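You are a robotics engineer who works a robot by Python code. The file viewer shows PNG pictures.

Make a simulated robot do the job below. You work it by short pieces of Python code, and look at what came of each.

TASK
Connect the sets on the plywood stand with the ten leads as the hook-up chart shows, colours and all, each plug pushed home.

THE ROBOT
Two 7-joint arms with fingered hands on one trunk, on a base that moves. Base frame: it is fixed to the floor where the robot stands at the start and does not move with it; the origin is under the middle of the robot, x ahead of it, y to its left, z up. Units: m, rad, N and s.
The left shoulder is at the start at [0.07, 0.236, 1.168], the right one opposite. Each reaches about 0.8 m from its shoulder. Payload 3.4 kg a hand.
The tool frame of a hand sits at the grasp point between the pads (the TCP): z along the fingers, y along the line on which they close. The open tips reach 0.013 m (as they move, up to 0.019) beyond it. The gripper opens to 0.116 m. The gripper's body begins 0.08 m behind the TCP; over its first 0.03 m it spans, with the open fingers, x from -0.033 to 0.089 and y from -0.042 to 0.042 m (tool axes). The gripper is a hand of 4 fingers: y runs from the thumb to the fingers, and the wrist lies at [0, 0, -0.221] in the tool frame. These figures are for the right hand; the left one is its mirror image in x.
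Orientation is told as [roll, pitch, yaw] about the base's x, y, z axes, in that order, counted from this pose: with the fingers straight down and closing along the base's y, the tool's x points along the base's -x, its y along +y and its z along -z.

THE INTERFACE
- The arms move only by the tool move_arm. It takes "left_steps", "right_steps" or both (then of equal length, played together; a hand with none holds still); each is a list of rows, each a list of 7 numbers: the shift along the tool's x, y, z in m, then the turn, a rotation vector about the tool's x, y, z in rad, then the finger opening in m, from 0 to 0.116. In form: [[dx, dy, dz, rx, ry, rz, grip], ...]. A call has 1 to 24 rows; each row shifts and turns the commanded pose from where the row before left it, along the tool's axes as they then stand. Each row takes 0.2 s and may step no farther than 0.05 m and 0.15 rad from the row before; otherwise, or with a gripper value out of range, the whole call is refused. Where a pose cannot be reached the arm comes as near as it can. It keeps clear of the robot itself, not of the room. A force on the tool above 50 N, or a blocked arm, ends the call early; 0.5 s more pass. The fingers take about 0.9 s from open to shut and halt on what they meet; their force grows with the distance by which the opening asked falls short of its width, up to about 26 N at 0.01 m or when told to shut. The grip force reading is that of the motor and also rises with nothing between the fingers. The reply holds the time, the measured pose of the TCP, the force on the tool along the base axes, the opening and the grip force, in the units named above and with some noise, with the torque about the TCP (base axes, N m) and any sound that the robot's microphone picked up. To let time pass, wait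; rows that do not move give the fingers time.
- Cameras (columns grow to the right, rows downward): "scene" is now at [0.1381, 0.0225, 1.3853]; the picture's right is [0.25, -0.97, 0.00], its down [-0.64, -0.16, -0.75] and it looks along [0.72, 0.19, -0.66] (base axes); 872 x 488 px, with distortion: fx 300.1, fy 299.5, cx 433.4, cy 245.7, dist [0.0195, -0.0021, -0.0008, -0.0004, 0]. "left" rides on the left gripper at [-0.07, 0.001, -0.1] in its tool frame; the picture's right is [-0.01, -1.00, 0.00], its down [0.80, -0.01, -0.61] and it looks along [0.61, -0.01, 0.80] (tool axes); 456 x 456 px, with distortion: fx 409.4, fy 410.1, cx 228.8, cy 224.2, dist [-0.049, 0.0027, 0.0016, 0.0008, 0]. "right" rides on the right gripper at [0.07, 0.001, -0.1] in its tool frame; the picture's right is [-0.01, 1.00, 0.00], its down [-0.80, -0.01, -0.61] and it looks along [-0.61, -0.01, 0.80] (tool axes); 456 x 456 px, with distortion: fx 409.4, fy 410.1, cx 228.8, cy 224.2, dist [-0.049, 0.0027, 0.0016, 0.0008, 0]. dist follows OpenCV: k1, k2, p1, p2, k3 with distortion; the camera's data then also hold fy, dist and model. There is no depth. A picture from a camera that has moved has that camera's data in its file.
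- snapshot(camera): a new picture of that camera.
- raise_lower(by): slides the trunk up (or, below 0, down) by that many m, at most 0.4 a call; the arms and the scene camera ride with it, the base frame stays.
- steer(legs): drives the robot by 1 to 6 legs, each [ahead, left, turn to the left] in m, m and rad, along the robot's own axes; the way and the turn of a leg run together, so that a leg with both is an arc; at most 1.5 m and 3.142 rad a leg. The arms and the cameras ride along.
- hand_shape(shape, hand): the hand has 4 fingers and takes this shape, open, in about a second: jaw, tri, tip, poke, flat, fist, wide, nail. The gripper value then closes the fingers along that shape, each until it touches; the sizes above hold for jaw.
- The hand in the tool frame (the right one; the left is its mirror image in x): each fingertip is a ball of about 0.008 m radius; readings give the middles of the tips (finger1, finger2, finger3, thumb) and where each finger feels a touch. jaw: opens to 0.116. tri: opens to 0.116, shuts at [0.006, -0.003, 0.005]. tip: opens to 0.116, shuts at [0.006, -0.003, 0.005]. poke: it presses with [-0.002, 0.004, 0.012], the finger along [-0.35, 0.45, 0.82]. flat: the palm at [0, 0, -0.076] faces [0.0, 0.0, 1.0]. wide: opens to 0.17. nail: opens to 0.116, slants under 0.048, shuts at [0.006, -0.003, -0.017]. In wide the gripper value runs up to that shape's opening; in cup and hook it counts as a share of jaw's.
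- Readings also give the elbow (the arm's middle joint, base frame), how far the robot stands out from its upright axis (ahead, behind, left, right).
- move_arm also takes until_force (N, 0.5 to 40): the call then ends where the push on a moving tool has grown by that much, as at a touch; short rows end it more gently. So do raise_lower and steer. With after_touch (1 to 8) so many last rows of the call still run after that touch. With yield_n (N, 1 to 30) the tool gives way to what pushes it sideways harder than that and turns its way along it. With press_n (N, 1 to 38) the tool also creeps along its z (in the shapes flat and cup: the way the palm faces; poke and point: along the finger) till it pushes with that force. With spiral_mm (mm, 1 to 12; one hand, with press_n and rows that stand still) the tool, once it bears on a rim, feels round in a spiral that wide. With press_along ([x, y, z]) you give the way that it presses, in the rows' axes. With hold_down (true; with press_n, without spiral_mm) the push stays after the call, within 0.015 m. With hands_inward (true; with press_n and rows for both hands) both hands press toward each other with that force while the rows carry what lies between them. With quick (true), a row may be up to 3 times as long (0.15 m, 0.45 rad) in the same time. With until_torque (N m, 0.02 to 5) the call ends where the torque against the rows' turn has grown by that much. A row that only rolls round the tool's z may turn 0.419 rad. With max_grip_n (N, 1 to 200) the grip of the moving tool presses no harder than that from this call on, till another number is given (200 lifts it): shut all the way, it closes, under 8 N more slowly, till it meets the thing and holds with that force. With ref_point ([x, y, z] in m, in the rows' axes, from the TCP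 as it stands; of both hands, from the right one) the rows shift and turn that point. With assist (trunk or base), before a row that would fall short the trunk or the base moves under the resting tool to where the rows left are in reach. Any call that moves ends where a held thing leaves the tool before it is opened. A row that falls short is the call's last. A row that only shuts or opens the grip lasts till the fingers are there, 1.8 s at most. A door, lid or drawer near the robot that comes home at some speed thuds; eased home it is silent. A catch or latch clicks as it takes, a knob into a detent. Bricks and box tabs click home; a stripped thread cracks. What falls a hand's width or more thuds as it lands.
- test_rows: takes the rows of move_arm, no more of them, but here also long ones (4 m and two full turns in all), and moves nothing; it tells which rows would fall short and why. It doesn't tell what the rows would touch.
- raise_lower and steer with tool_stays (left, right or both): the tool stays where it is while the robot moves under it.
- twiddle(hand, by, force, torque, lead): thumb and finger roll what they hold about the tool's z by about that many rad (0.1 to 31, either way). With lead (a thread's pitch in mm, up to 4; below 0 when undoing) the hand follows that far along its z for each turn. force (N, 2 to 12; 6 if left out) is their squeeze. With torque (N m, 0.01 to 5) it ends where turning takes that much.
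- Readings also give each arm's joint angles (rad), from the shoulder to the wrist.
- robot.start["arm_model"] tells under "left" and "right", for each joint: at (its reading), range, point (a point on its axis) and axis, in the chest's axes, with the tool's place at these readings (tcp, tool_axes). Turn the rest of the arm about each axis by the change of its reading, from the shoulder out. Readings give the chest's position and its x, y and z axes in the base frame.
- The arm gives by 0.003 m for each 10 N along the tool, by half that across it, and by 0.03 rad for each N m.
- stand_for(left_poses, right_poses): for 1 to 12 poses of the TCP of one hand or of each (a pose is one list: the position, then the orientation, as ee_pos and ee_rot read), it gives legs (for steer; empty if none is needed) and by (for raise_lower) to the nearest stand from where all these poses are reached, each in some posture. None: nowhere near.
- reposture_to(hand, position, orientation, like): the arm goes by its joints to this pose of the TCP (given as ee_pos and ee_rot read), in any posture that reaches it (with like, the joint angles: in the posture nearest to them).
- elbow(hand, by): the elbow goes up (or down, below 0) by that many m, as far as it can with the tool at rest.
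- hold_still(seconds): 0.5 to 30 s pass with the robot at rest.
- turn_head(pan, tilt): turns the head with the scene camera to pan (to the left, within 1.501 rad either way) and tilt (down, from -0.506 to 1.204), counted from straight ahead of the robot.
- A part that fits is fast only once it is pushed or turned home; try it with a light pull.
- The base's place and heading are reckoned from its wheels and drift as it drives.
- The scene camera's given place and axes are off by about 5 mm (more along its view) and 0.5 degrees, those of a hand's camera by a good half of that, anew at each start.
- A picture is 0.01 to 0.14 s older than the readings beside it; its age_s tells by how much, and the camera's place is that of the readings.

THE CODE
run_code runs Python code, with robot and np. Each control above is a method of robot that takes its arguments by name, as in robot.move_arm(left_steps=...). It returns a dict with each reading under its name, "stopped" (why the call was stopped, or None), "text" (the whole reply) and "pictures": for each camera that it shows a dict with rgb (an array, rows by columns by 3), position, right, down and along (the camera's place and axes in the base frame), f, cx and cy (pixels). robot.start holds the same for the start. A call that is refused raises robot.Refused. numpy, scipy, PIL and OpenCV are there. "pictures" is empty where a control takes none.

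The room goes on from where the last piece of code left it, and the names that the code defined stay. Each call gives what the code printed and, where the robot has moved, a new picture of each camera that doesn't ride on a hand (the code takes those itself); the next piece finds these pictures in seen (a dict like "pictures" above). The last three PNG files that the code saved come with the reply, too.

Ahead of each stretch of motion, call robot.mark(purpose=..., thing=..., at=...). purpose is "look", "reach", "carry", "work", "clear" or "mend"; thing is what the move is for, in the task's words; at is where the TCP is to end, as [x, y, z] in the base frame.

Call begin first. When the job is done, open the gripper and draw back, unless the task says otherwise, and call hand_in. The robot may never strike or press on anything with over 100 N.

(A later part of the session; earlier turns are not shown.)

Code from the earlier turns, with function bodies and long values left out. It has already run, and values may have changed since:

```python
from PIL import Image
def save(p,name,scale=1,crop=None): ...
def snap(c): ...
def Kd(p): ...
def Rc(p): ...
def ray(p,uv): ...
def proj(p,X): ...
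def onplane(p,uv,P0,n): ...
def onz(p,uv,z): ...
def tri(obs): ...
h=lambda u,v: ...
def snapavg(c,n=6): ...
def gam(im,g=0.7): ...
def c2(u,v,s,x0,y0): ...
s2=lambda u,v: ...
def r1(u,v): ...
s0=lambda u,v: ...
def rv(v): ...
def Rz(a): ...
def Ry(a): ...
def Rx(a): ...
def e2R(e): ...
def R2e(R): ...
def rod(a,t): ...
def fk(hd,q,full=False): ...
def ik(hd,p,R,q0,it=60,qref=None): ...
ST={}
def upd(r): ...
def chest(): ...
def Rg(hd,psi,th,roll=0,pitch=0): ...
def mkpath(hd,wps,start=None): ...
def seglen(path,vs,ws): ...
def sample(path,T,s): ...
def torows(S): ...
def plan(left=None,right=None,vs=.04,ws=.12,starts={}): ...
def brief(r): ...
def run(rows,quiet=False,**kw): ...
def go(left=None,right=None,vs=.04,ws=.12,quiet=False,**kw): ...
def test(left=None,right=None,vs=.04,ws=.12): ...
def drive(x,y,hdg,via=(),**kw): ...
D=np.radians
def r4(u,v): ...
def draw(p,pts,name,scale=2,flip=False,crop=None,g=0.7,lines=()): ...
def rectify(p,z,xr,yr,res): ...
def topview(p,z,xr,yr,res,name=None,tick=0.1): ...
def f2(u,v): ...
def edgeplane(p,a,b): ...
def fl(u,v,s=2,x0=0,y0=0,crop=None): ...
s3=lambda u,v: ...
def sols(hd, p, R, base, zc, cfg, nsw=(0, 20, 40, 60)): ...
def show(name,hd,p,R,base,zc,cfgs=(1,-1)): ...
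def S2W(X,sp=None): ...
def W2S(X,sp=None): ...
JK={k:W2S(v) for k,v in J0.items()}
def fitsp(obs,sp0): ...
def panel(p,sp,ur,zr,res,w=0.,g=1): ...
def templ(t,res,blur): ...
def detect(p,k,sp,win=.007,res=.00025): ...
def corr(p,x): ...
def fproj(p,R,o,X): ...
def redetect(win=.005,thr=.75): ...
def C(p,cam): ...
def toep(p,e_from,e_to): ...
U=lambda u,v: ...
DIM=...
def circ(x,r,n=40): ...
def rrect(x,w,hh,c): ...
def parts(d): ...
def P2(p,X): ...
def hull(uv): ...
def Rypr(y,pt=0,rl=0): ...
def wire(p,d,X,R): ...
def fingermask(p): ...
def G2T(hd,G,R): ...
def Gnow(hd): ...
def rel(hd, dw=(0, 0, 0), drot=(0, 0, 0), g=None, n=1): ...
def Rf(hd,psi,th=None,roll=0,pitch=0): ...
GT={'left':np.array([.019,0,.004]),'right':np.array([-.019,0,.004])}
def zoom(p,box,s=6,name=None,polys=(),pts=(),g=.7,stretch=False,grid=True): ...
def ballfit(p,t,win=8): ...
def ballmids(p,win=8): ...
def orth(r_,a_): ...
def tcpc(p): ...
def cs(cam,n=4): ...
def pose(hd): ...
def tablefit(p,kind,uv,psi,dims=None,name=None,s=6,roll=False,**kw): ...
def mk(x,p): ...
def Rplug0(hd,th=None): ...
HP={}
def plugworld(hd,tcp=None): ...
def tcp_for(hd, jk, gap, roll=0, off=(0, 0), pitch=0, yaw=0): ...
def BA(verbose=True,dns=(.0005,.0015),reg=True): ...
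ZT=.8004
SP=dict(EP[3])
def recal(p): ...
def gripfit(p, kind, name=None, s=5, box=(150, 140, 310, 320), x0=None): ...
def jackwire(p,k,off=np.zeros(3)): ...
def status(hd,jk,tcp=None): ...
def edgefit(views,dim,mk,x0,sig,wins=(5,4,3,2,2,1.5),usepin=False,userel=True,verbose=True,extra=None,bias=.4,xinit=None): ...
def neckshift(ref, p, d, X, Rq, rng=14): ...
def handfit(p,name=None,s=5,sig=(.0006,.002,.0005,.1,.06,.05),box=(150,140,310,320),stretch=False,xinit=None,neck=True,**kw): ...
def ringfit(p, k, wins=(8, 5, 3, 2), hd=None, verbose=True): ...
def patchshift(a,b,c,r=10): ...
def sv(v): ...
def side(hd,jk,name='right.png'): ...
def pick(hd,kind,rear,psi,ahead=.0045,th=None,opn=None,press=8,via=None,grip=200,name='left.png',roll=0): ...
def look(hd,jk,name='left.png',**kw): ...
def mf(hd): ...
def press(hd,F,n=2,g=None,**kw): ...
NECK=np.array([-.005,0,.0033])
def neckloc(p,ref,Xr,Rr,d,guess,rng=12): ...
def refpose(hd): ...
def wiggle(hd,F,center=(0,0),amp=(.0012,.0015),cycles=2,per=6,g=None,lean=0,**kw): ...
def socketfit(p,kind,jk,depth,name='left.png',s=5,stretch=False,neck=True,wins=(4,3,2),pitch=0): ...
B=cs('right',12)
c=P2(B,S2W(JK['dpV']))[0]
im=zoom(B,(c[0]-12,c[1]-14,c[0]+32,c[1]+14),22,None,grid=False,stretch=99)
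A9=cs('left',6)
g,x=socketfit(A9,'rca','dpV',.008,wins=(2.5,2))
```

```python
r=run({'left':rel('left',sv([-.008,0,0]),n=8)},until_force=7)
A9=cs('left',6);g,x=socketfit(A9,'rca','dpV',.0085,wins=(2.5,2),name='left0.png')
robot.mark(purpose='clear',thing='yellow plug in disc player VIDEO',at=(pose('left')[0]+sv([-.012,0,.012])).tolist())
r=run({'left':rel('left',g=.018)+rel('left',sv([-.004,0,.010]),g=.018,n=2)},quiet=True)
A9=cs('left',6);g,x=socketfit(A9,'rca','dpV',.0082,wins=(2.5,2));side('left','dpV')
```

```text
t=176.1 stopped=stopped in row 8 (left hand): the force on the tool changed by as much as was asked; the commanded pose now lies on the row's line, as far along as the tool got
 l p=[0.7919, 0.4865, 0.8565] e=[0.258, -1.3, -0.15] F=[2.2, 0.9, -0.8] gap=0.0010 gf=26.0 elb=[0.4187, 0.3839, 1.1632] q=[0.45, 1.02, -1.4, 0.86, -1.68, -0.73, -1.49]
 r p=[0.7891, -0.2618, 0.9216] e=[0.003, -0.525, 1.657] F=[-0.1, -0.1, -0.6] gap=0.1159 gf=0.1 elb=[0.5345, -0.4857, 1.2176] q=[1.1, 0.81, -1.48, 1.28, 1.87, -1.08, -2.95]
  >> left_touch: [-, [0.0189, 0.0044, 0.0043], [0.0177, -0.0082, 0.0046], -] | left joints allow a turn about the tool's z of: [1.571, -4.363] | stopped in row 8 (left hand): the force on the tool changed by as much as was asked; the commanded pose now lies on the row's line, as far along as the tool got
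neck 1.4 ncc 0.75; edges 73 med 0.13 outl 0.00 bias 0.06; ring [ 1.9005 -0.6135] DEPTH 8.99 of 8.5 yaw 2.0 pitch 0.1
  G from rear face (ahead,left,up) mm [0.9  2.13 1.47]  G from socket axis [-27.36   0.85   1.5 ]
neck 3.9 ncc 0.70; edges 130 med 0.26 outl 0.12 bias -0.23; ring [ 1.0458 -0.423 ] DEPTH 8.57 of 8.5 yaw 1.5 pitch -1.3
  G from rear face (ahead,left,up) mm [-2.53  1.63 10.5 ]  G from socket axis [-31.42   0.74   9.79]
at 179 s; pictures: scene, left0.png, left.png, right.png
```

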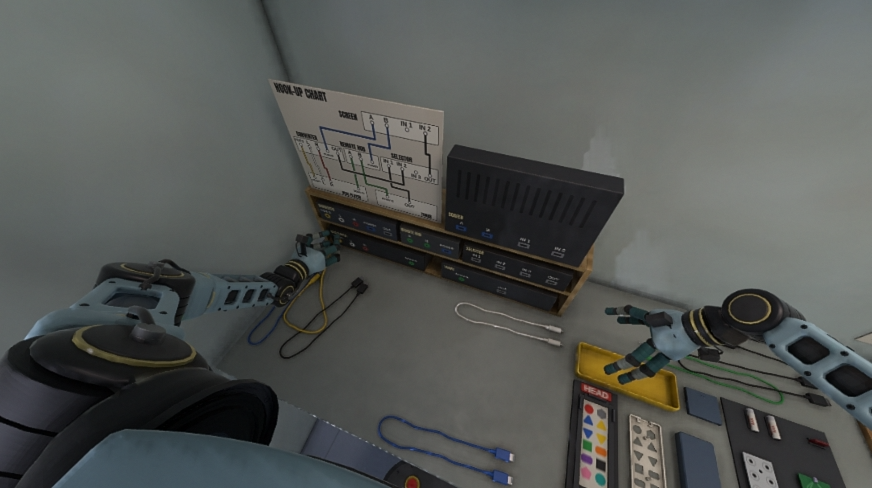

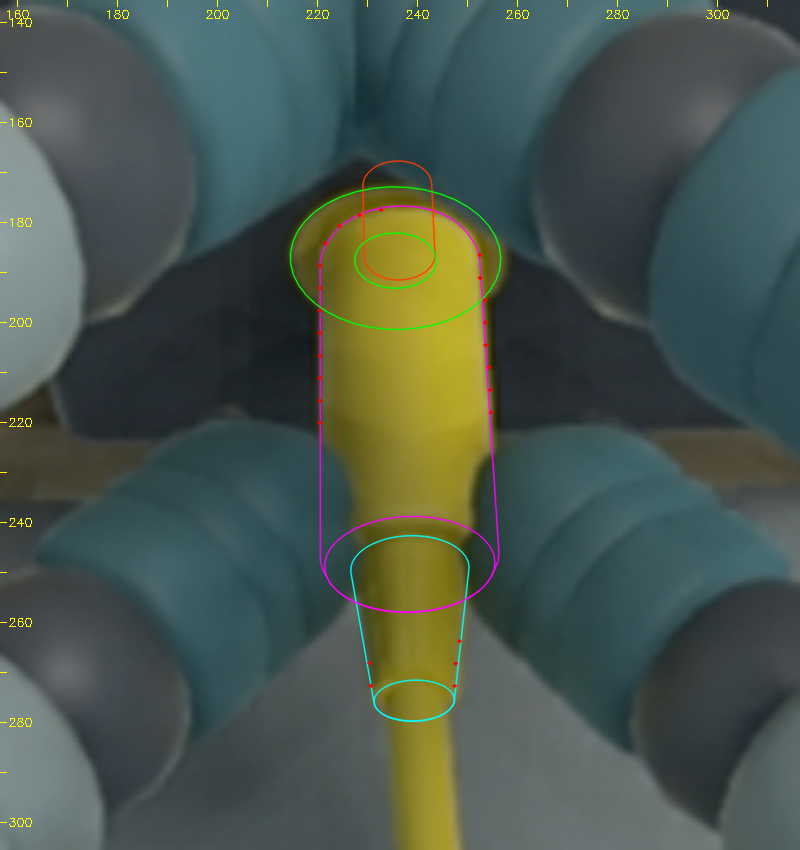

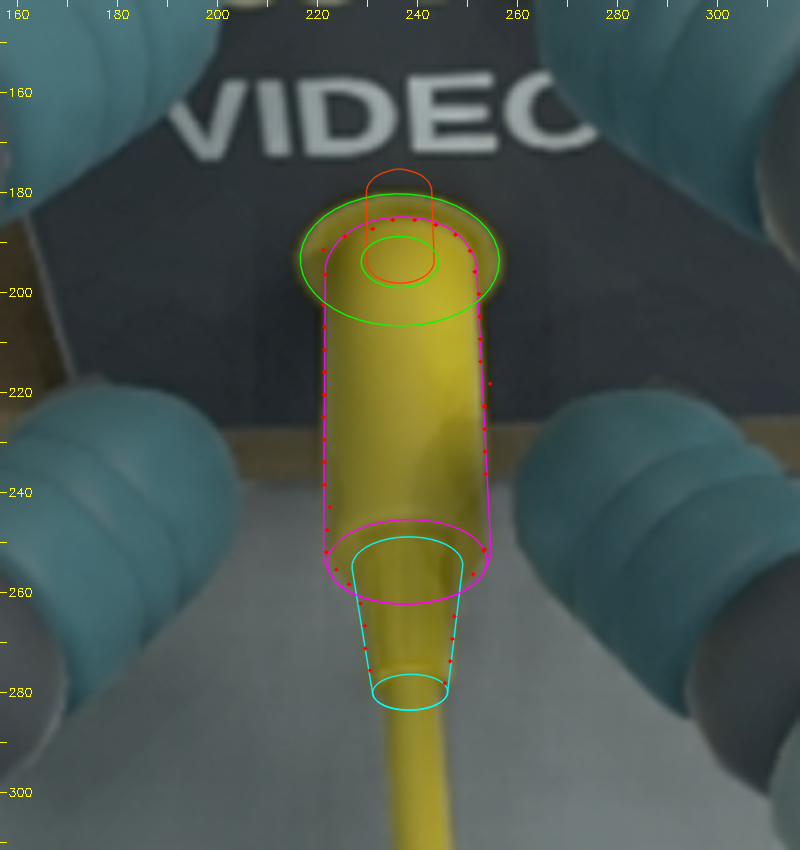

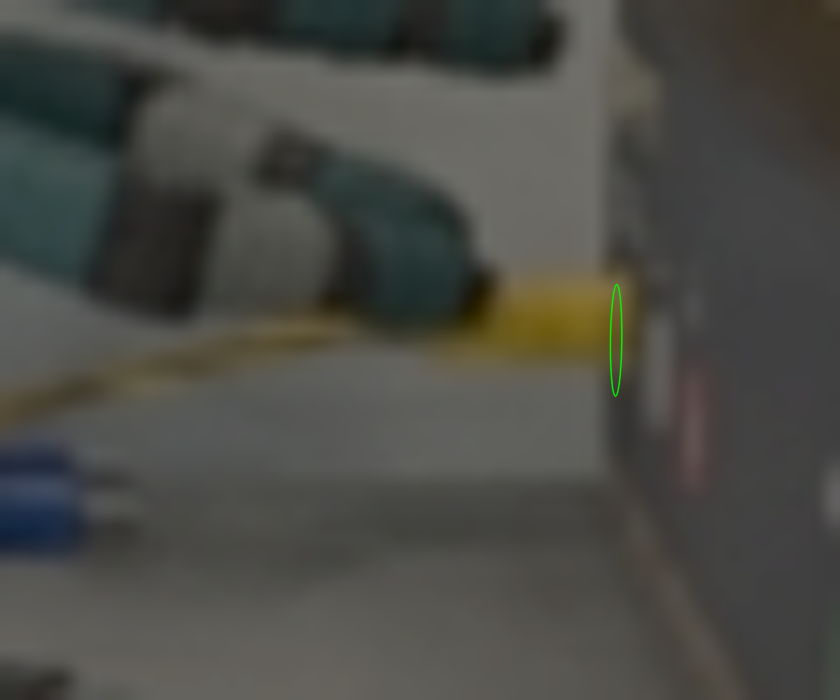

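```python
DONE=['dpV'];TH=D(72)
Rp=Rf('left',D(14));G=np.array([.645,.455,.86])
robot.mark(purpose='reach',thing='yellow lead, second plug',at=G2T('left',[.66,.465,.809],Rp).tolist())
p0,R0_=pose('left')
r=go(left=[(p0+sv([-.025,0,.025]),R0_,.02),(G2T('left',G,Rp),Rp,.02)],vs=.025)
A=cs('left');_=zoom(A,(0,0,456,456),2.5,'left.png')
```

```text
t=180.7 stopped=None
 l p=[0.6452, 0.458, 0.8794] e=[0.004, -1.253, 0.233] F=[-0.4, -0.1, 0.3] gap=0.0203 gf=0.0 elb=[0.3533, 0.4299, 1.238] q=[0.12, 1.41, -1.41, 1.58, -1.23, -1.03, -1.84]
 r p=[0.789, -0.2622, 0.9216] e=[0.001, -0.525, 1.657] F=[0.8, -0.5, -0.3] gap=0.1159 gf=0.0 elb=[0.5358, -0.4848, 1.2193] q=[1.1, 0.8, -1.48, 1.27, 1.87, -1.08, -2.95]
  >> left joints allow a turn about the tool's z of: [1.047, -4.712]
at 181 s; pictures: scene, left.png
```

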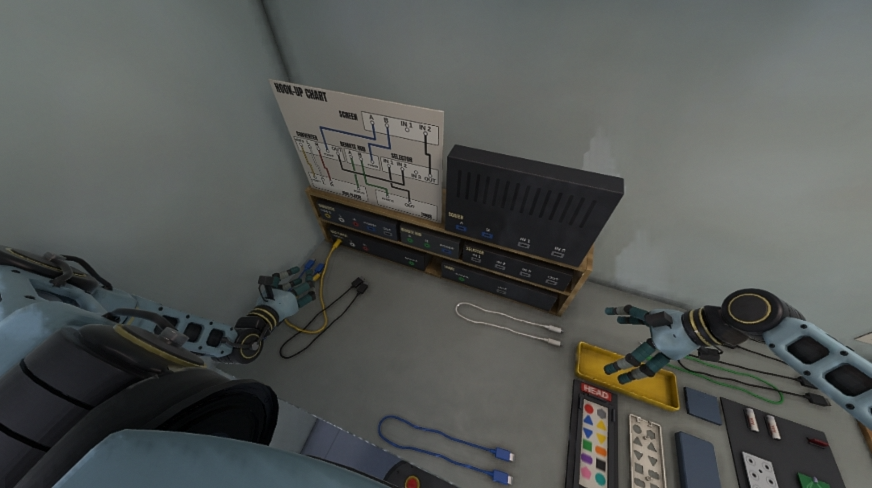

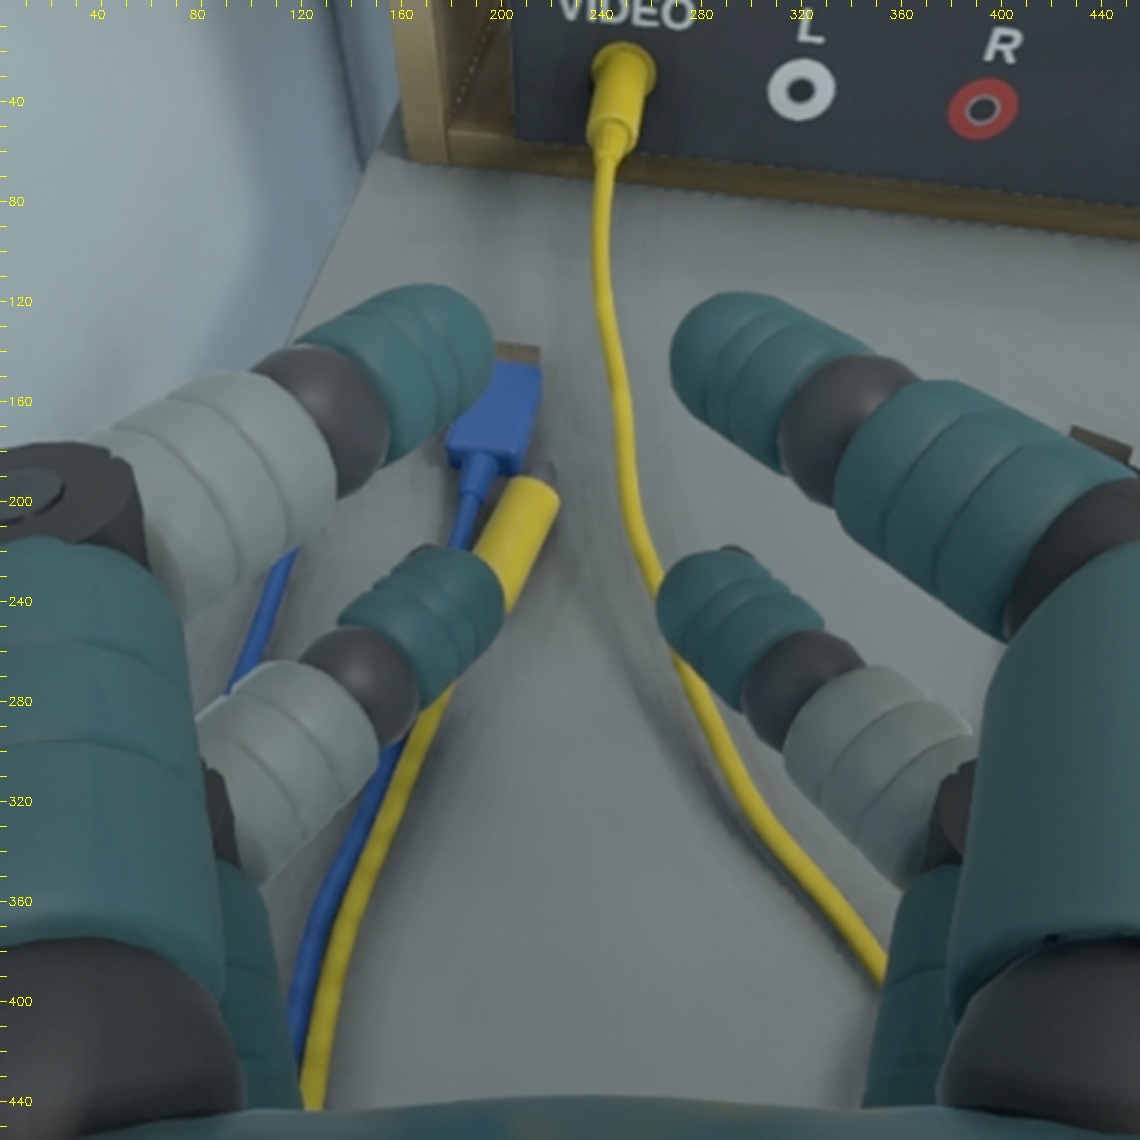

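```python
f=onz(A,(213,196),ZT+.0061);b=onz(A,(176,280),ZT+.004);psi=np.arctan2(*(f-b)[1::-1]);print(f,b,np.degrees(psi))
X=f-Rz(psi)[:,0]*.0287
rear,psi=tablefit(A,'rca',P2(A,X)[0],psi,name='left.png',userel=False)
print('blue cord',onz(A,(184,218),ZT+.003),onz(A,(157,300),ZT+.002),'other blue',onz(A,(105,250),ZT+.002),'yellow strand',onz(A,(262,235),ZT+.012))
print('table edge',onz(A,(145,70),ZT),onz(A,(118,135),ZT))
```

```text
[0.705  0.4795 0.8065] [0.6538 0.4837 0.8044] -4.727862696231437
edges 71 med 0.15 outl 0.00 bias -0.04; rca rear [0.6758 0.4822 0.8065] psi -6.1
blue cord [0.6895 0.4911 0.8034] [0.6427 0.4896 0.8024] other blue [0.6618 0.524  0.8024] yellow strand [0.6832 0.4488 0.8124]
table edge [0.8091 0.5588 0.8004] [0.742  0.5512 0.8004]
at 181 s; pictures: left.png
```

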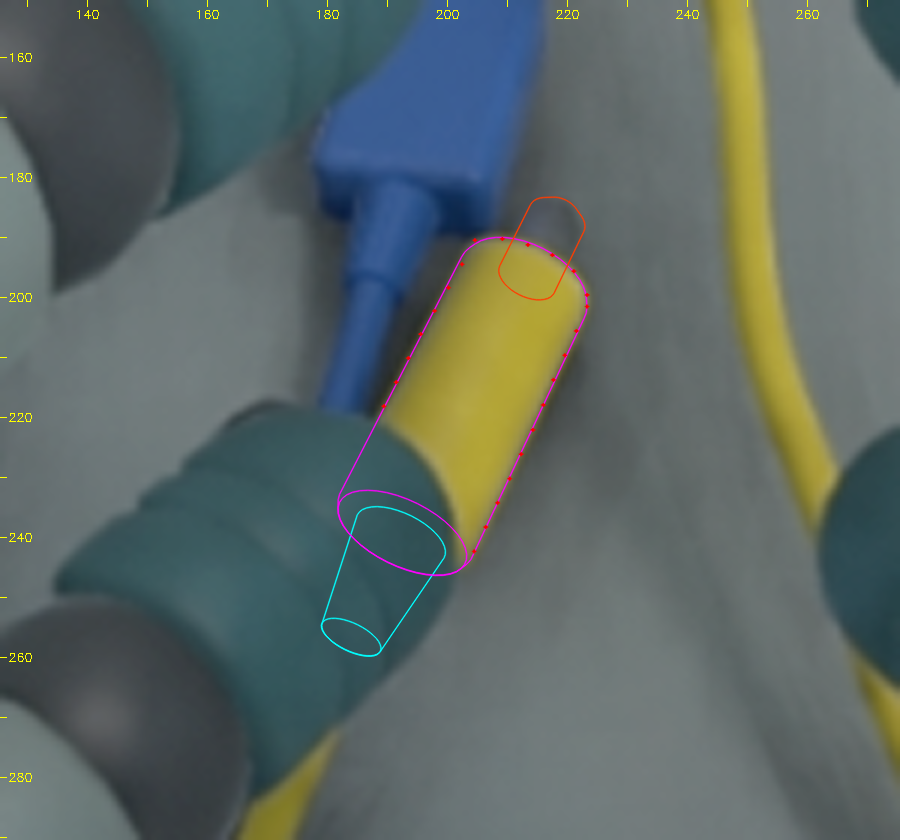

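```python
import inspect
pl=cs('left',6);zoom(pl,(0,0,456,456),2,'left.png')
ps=cs('scene',6);zoom(ps,(0,0,872,488),2,'scene.png')
pr=cs('right',4);zoom(pr,(0,0,456,456),2,'right.png')
print(ST['text'])
```

```text
t: 180.7
left_ee_pos: [0.6452, 0.458, 0.8794]
left_ee_rot: [0.004, -1.253, 0.233]
left_wrist_force: [-0.4, -0.1, 0.3]
left_wrist_torque: [0.04, -0.02, -0.02]
left_finger_gap: 0.0203
left_gripper_force: 0.0
left_shape: jaw
left_fingertips: [[-0.0195, 0.0179, 0.005], [0.0189, 0.0185, 0.0046], [0.0189, -0.0179, 0.0049], [-0.018, -0.0181, 0.0038]]
left_joint angles: [0.122, 1.41, -1.408, 1.58, -1.227, -1.031, -1.838]
left_elbow: [0.3533, 0.4299, 1.238]
right_ee_pos: [0.789, -0.2622, 0.9216]
right_ee_rot: [0.001, -0.525, 1.657]
right_wrist_force: [0.8, -0.5, -0.3]
right_wrist_torque: [-0.04, -0.01, 0.01]
right_finger_gap: 0.1159
right_gripper_force: 0.0
right_shape: jaw
right_fingertips: [[0.019, 0.0653, 0.0052], [-0.0196, 0.0662, 0.005], [-0.0194, -0.0656, 0.0053], [0.0195, -0.0663, 0.0048]]
right_joint angles: [1.101, 0.805, -1.477, 1.272, 1.873, -1.084, -2.951]
right_elbow: [0.5358, -0.4848, 1.2193]
left joints allow a turn about the tool's z of: [1.047, -4.712]
trunk travel left (down, up): [-0.818, 0.122]
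robot x, y, heading: [0.2695, -0.0717, 0.006]
stands out: [0.592, 0.263, 0.579, 0.477]
chest position: [0.2751, -0.0721, 1.3104]
chest axes: [[1.0, 0.0053, -0.002], [-0.0053, 1.0, -0.0007], [0.002, 0.0007, 1.0]]
head pan, tilt: [0.449, 0.85]
at 181 s; pictures: left.png, scene.png, right.png
```

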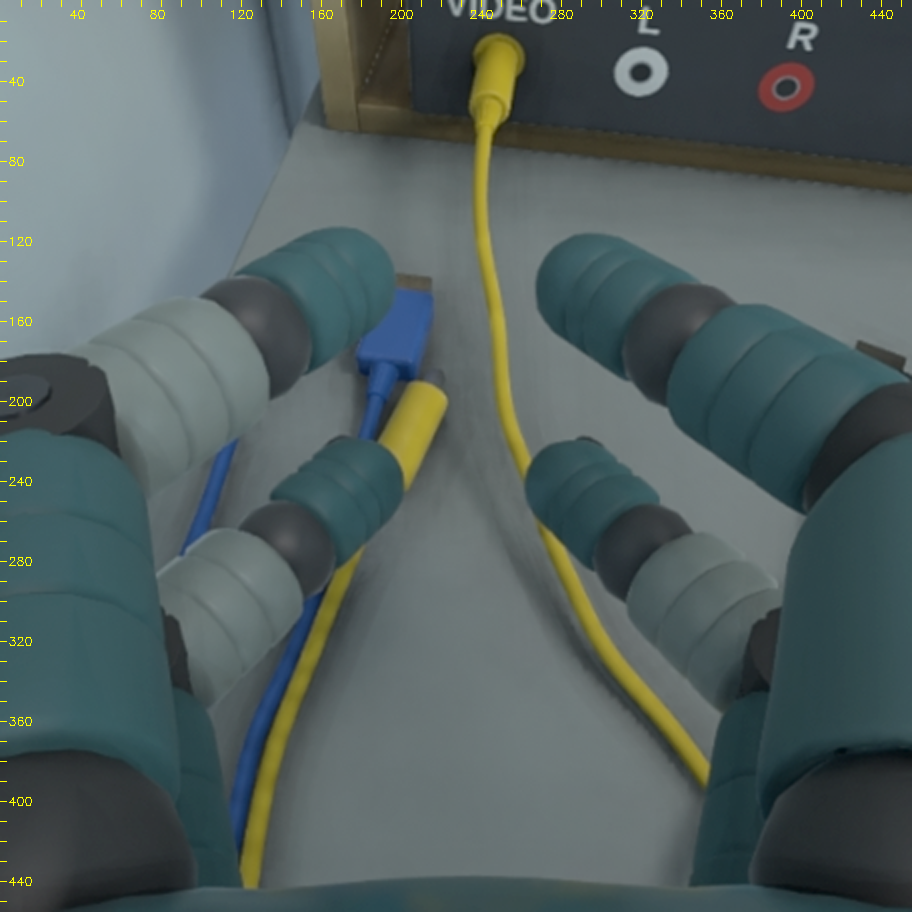

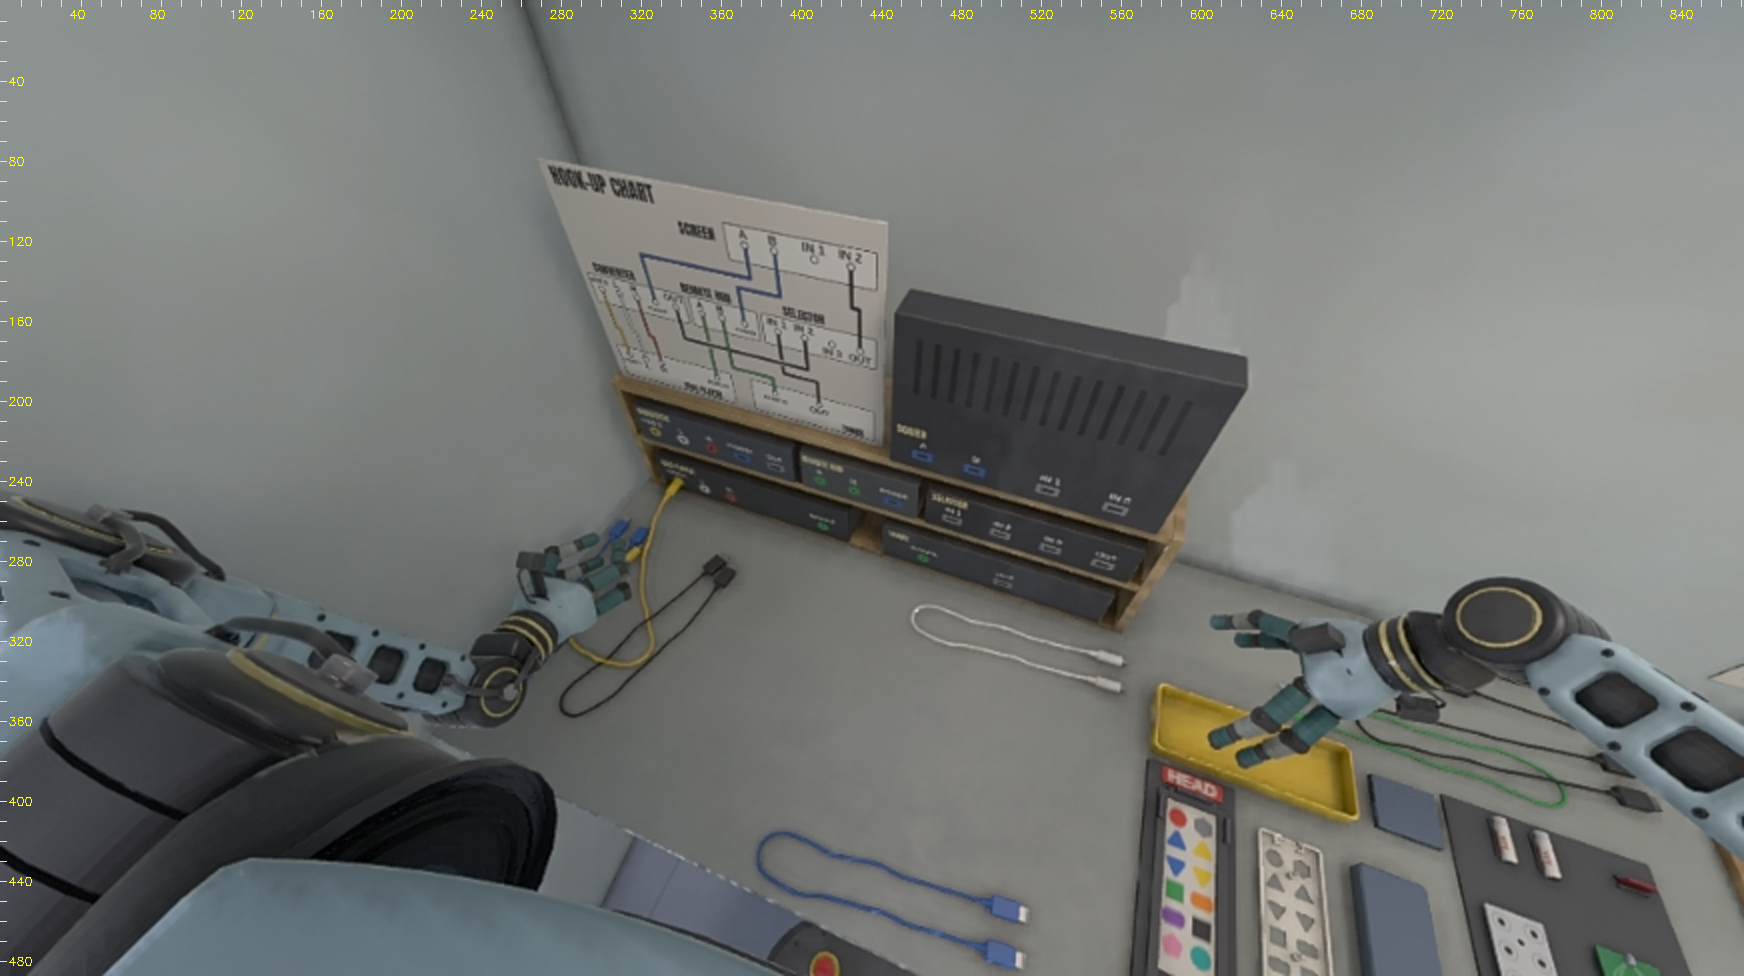

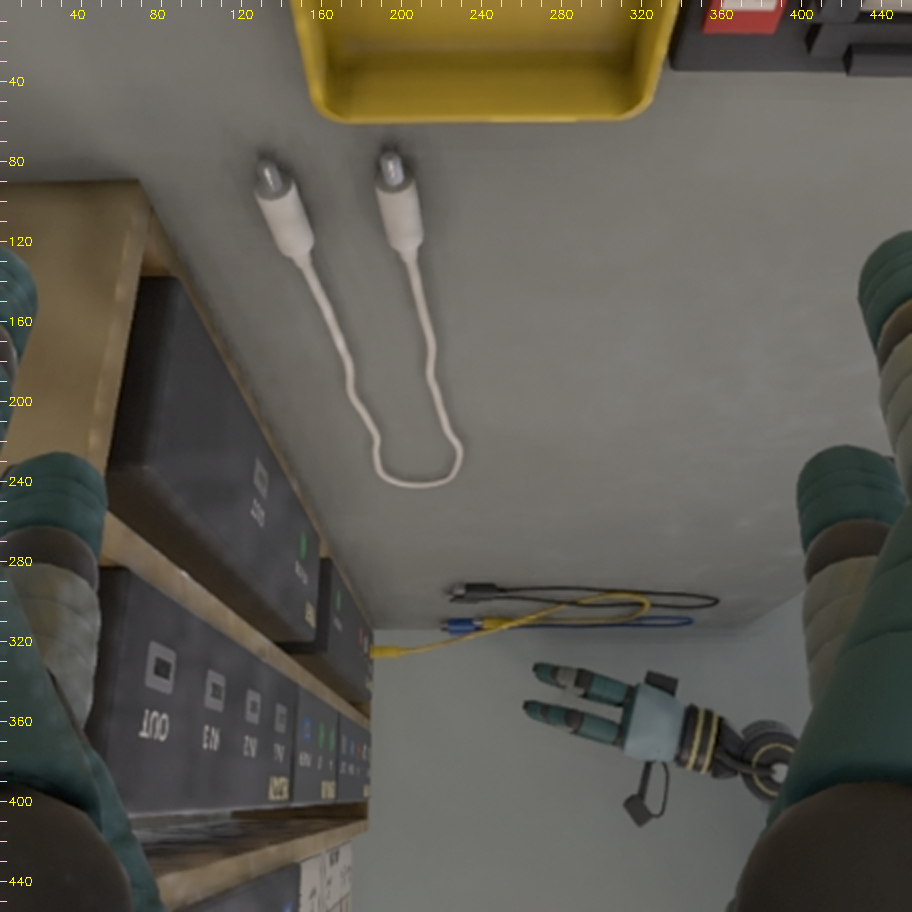

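```python
Rp=Rf('left',np.radians(9))
G1=np.array([.680,.4795,ZT+.0128]);G2=np.array([.6815,.467,ZT+.0095])
robot.mark(purpose='reach',thing='yellow lead, second plug',at=G2T('left',G2,Rp).tolist())
r=go(left=[(G2T('left',G1+[-.002,0,.018],Rp),Rp,.021)],vs=.025,quiet=True)
p=cs('left',4);print(Gnow('left'));
rear,psi=tablefit(p,'rca',P2(p,np.array([.6758,.4822,.8065]))[0],np.radians(-6),name='left.png')
```

```text
[0.6767 0.4816 0.831 ]
edges 140 med 0.19 outl 0.01 bias 0.07; rca rear [0.6742 0.4832 0.8065] psi -6.0
at 182 s; pictures: scene, left.png
```

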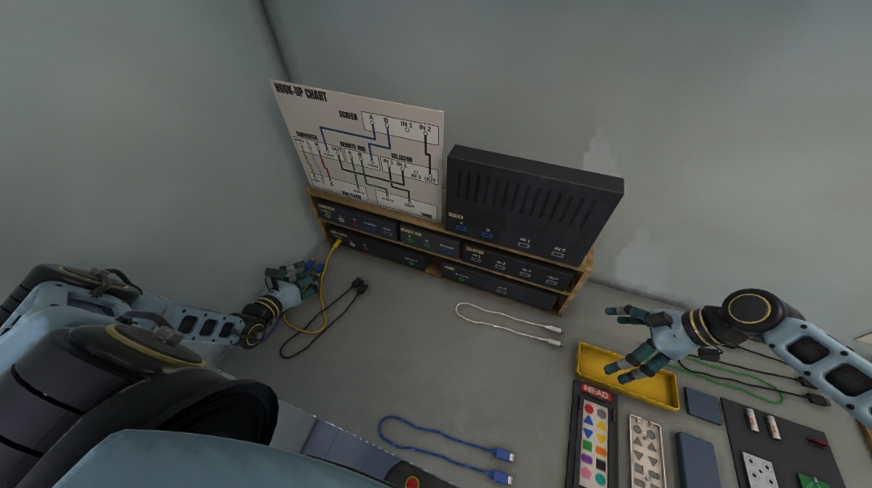

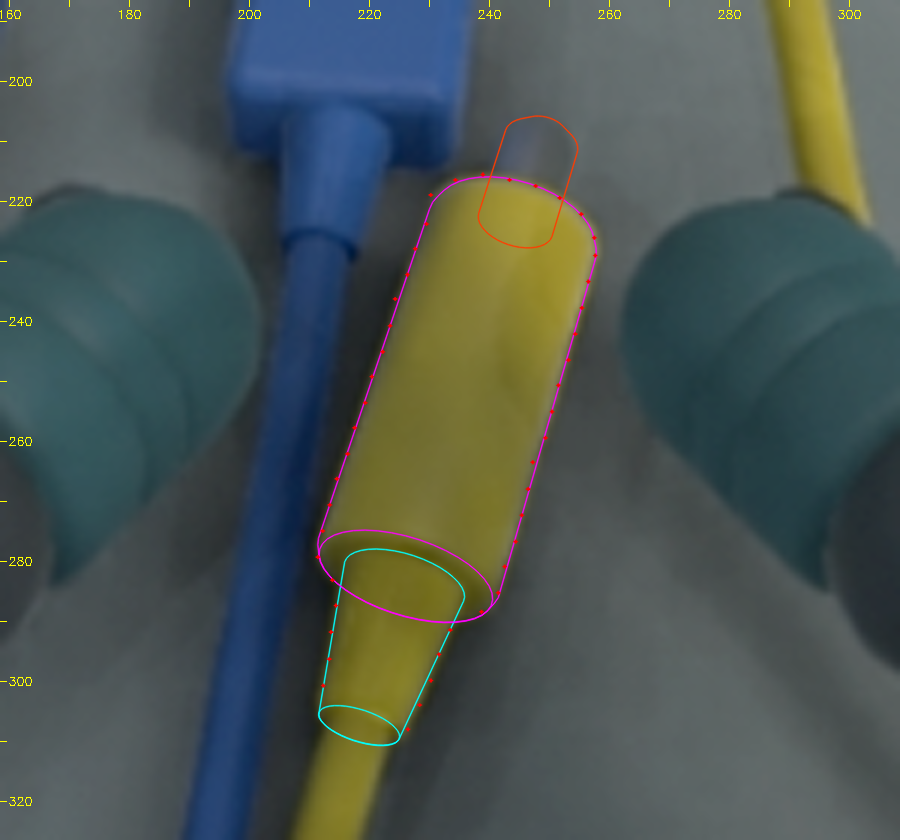

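```python
G1=np.array([.6795,.4795,ZT+.013]);G2=np.array([.681,.4665,ZT+.010])
r=go(left=[(G2T('left',G1,Rp),Rp,.021),(G2T('left',G1+[.0007,-.007,-.0005],Rp),Rp,.021),(G2T('left',G2,Rp),Rp,.021)],vs=.005,until_force=6)
p=cs('left',4);print(Gnow('left'));zoom(p,(100,100,360,360),3.5,'left.png')
```

```text
t=184.0 stopped=None
 l p=[0.6827, 0.469, 0.8291] e=[0.0, -1.255, 0.154] F=[-0.7, 1.2, 3.3] gap=0.0215 gf=0.1 elb=[0.3677, 0.407, 1.1826] q=[0.19, 1.18, -1.4, 1.17, -1.46, -0.91, -1.62]
 r p=[0.7887, -0.2621, 0.9218] e=[0.001, -0.525, 1.657] F=[-0.5, 1.2, -0.2] gap=0.1159 gf=0.0 elb=[0.534, -0.4855, 1.2183] q=[1.1, 0.8, -1.48, 1.27, 1.87, -1.08, -2.95]
  >> left joints allow a turn about the tool's z of: [1.396, -4.538]
[0.6809 0.4681 0.8105]
at 184 s; pictures: scene, left.png
```

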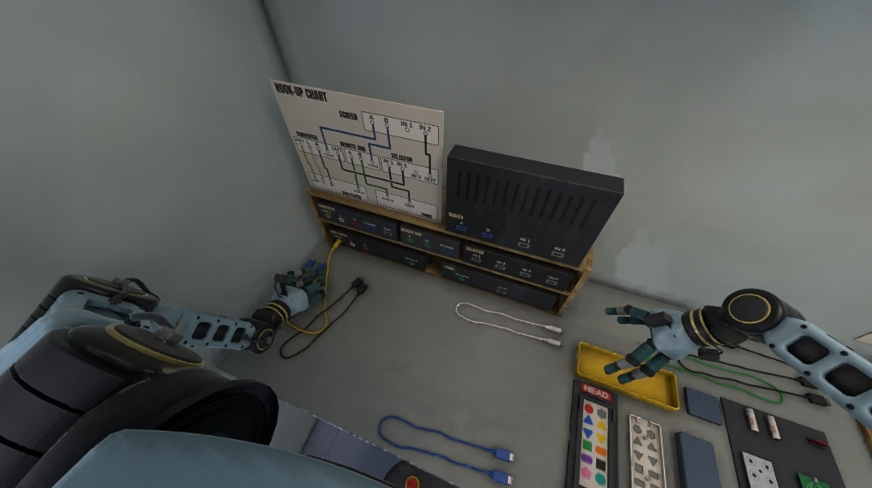

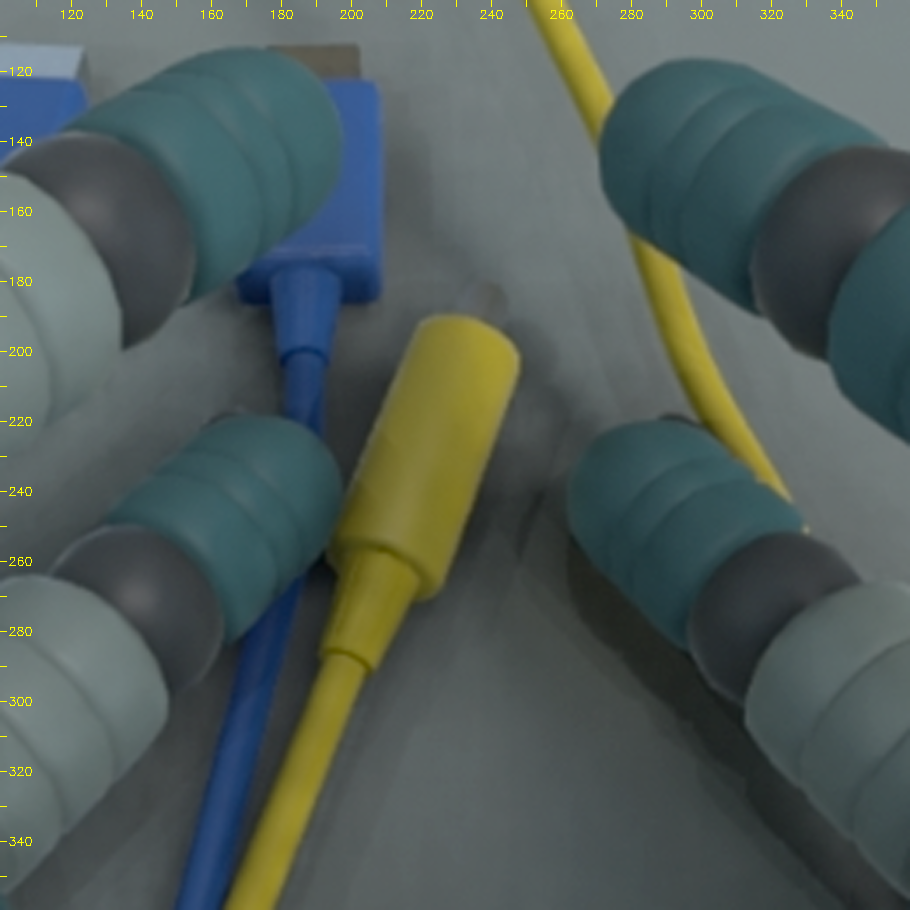

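```python
rear,psi=tablefit(p,'rca',(209,262),np.radians(-12))
for uv in [(186,205),(186,218),(178,280),(170,300),(160,345)]: print(uv,onz(p,uv,ZT+.0023))
for uv in [(190,178),(208,124)]: print(uv,onz(p,uv,ZT+.005))
o,R=p['tcp']
for t in p['tips']: print(o+R@np.array(t))
topview(p,ZT+.004,(.62,.77),(.42,.55),.00018,'top.png',tick=.02);
```

```text
edges 144 med 0.16 outl 0.01 bias 0.00; rca rear [0.675  0.4752 0.8065] psi -8.1
(186, 205) [0.7005 0.489  0.8027]
(186, 218) [0.6946 0.4876 0.8027]
(178, 280) [0.6689 0.4847 0.8027]
(170, 300) [0.6614 0.4857 0.8027]
(160, 345) [0.6462 0.4852 0.8027]
(190, 178) [0.7119 0.4896 0.8054]
(208, 124) [0.7436 0.4885 0.8054]
[0.6909 0.4877 0.8468]
[0.679  0.4885 0.8102]
[0.6846 0.4506 0.8103]
[0.6948 0.4519 0.8457]
at 184 s; pictures: top.png
```

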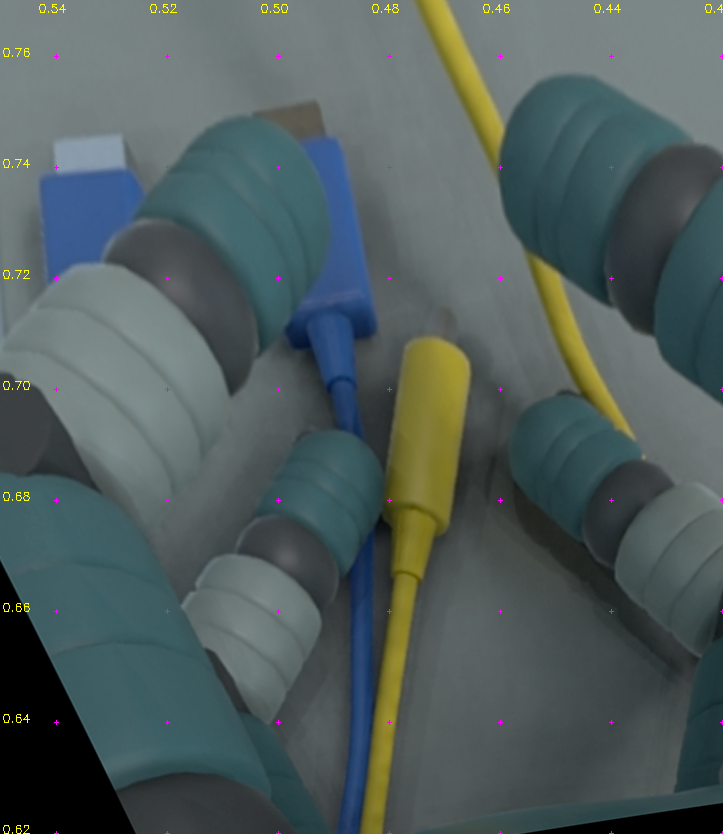

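```python
Ra=Rf('left',np.radians(7));Rb_=Rf('left',np.radians(0))
Gs=[np.array([.680,.469,ZT+.0145]),np.array([.6785,.4585,ZT+.014]),np.array([.679,.457,ZT+.010])]
r=go(left=[(G2T('left',Gs[0],Ra),Ra,.021),(G2T('left',Gs[1],Rb_),Rb_,.021),(G2T('left',Gs[2],Rb_),Rb_,.021)],vs=.004,ws=.04,until_force=6)
p=cs('left',4);print(Gnow('left'));zoom(p,(100,100,360,360),3.5,'left.png')
rear,psi=tablefit(p,'rca',(212,262),np.radians(-10))
```

```text
t=185.9 stopped=None
 l p=[0.6802, 0.4564, 0.8283] e=[-0.02, -1.256, 0.018] F=[1.1, 0.5, -0.9] gap=0.0215 gf=0.0 elb=[0.3718, 0.4031, 1.184] q=[0.22, 1.17, -1.45, 1.1, -1.69, -0.93, -1.46]
 r p=[0.789, -0.2621, 0.9216] e=[0.001, -0.525, 1.657] F=[0.7, -0.6, 0.6] gap=0.1159 gf=0.1 elb=[0.5355, -0.4848, 1.2179] q=[1.1, 0.8, -1.48, 1.27, 1.87, -1.08, -2.95]
  >> left joints allow a turn about the tool's z of: [1.396, -4.363]
[0.6794 0.4541 0.8086]
edges 137 med 0.17 outl 0.03 bias -0.32; rca rear [0.6735 0.4609 0.8065] psi -20.5
at 186 s; pictures: scene, left.png
```

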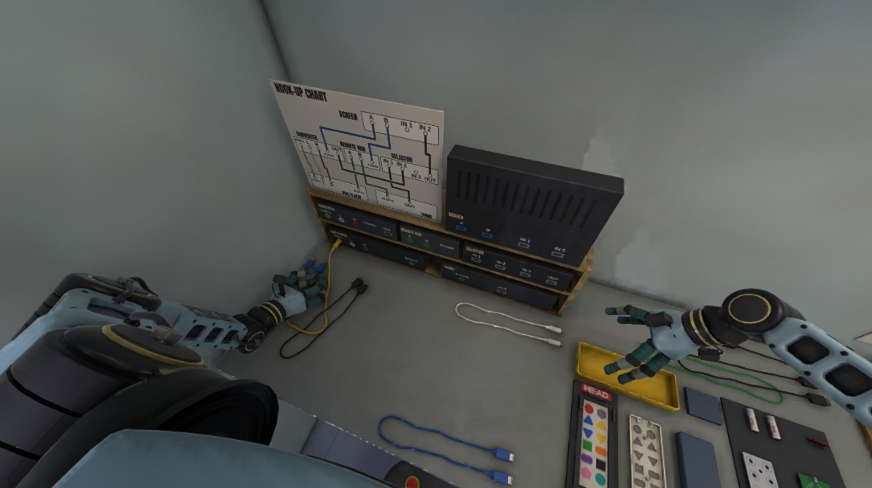

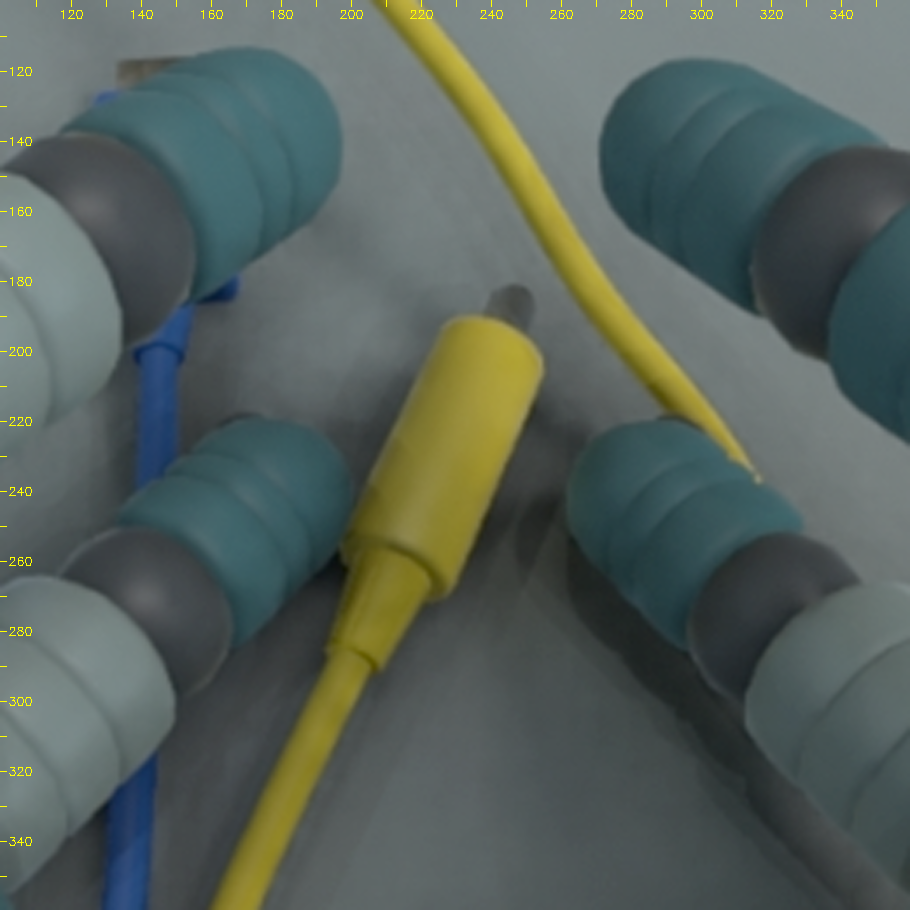

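```python
robot.mark(purpose='reach',thing='yellow lead, second plug',at=G2T('left',[.6815,.458,ZT+.008],Rb_).tolist())
dn=(pose('left')[1].T@[0,0,-1.]).tolist()
rows=rel('left',(.002,.0035,0),g=.017)+[[0,0,0,0,0,0,.017]]+[[0,0,0,0,0,0,0.]]
r=run({'left':rows},press_n=6,press_along=dn,max_grip_n=200)
p=cs('left',6);print(Gnow('left'),r['left_fingertips'])
gripfit(p,'rca','left.png',x0=[.6745,.460,np.radians(-12)]);
```

```text
t=191.5 stopped=None
 l p=[0.6835, 0.4589, 0.8286] e=[-0.021, -1.255, 0.018] F=[-0.6, -1.0, 5.5] gap=0.0136 gf=26.4 elb=[0.3704, 0.402, 1.1815] q=[0.23, 1.16, -1.45, 1.06, -1.7, -0.93, -1.44]
 r p=[0.7891, -0.2639, 0.922] e=[0.001, -0.525, 1.657] F=[0.5, -0.2, -0.5] gap=0.1159 gf=0.0 elb=[0.5343, -0.4854, 1.2156] q=[1.1, 0.8, -1.48, 1.27, 1.87, -1.08, -2.95]
  >> left_mean force: [-0.98, -0.44, 6.07] | left_touch: [-, [0.0205, 0.0063, 0.0016], [0.0199, -0.0059, 0.0049], -] | right_mean force: [0.14, -0.16, 0.08] | left joints allow a turn about the tool's z of: [1.571, -4.363]
[0.6815 0.4565 0.8082] [[-0.0191, 0.0022, -0.0009], [0.0183, 0.0111, 0.0027], [0.0189, -0.0102, 0.0027], [-0.0179, -0.0084, 0.0009]]
edges 91 med 0.30 outl 0.10 bias -0.00; left rca on table, in hand mm [-8.14  1.67 -1.71] ypr [-11.6   0.    0.4]
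at 193 s; pictures: scene, left.png
```

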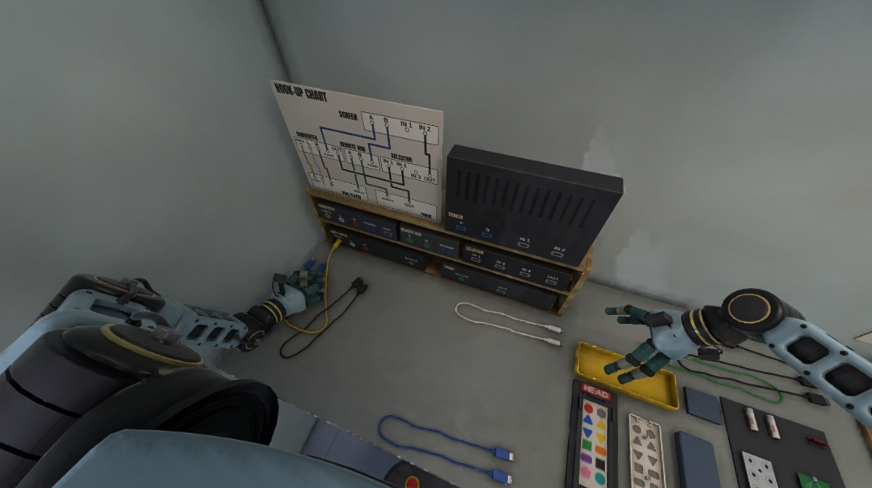

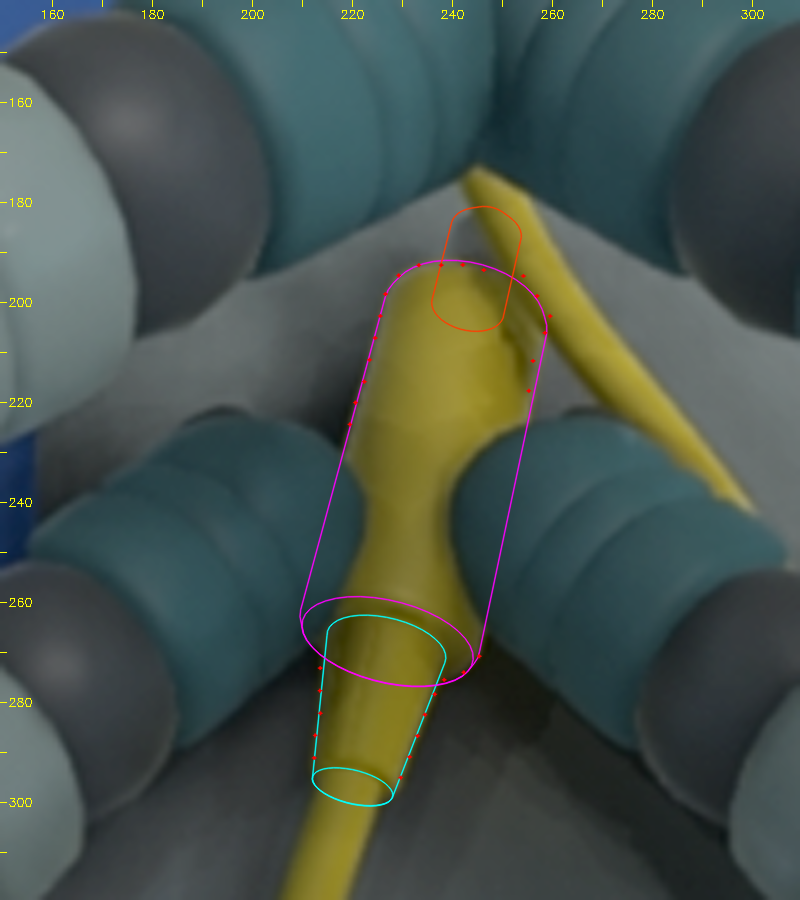

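```python
pt,Rt=tcp_for('left','cvV',.010)
Ra=Rf('left',np.radians(7));Rm_=Rf('left',np.radians(14))
W=[(G2T('left',[.669,.460,ZT+.022],Ra),Ra,0.),(G2T('left',[.695,.472,ZT+.09],Rm_),Rm_,0.),(pt+[0,0,.002],Rt,0.)]
print(pt,np.degrees(R2e(Rt)))
t=test(left=W,vs=.03)
```

```text
[0.7807 0.4944 0.9574] [ -1.1827 -71.9631  17.3494]
8 rows: every row is in reach
left fingertips at the last pose, as now bent (base frame): [[0.784, 0.501, 0.977], [0.773, 0.507, 0.94], [0.78, 0.487, 0.939], [0.788, 0.492, 0.975]]
at 195 s; pictures: scene
```

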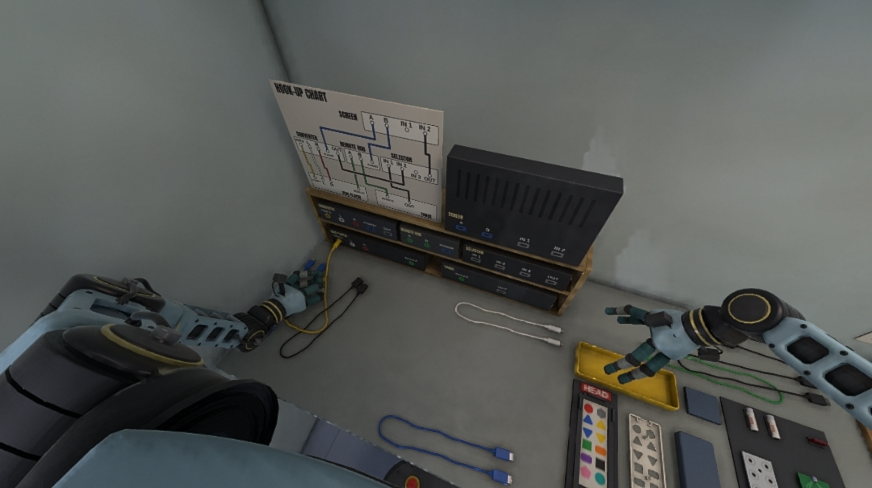

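```python
robot.mark(purpose='carry',thing='yellow lead, second plug to converter VIDEO',at=pt.tolist())
r=go(left=W,vs=.02)
p,e=look('left','cvV')
side('left','cvV')
```

```text
t=198.2 stopped=None
 l p=[0.7797, 0.4974, 0.9581] e=[-0.002, -1.26, 0.283] F=[0.6, 0.6, -0.7] gap=0.0000 gf=25.5 elb=[0.37, 0.4291, 1.2529] q=[0.34, 1.43, -1.18, 1.51, -1.04, -0.61, -2.01]
 r p=[0.788, -0.2623, 0.9209] e=[0.001, -0.525, 1.657] F=[-0.9, 0.0, 0.1] gap=0.1159 gf=0.0 elb=[0.5329, -0.4856, 1.2203] q=[1.1, 0.81, -1.48, 1.28, 1.87, -1.08, -2.95]
  >> left joints allow a turn about the tool's z of: [0.873, -5.061]
neck dv 10.0 (ncc 0.04); edges 48 med 0.21 outl 0.08 bias -0.12; left change mm [-0.99  0.66 -0.52] ypr [4.5 6.3 0. ] now [-9.2  1.7 -1.3] [-7.1  6.4  0.4]
tip-jack mm (in,left,up) [-11.53   4.38  -2.57] ypr [4.2 6.1 0.4]
ring shift px [0.41 0.38] n 27 med 0.19
  corrected by ring [-11.42   4.57  -2.51]  if touching: up=-14.56
at 198 s; pictures: scene, left.png, right.png
```

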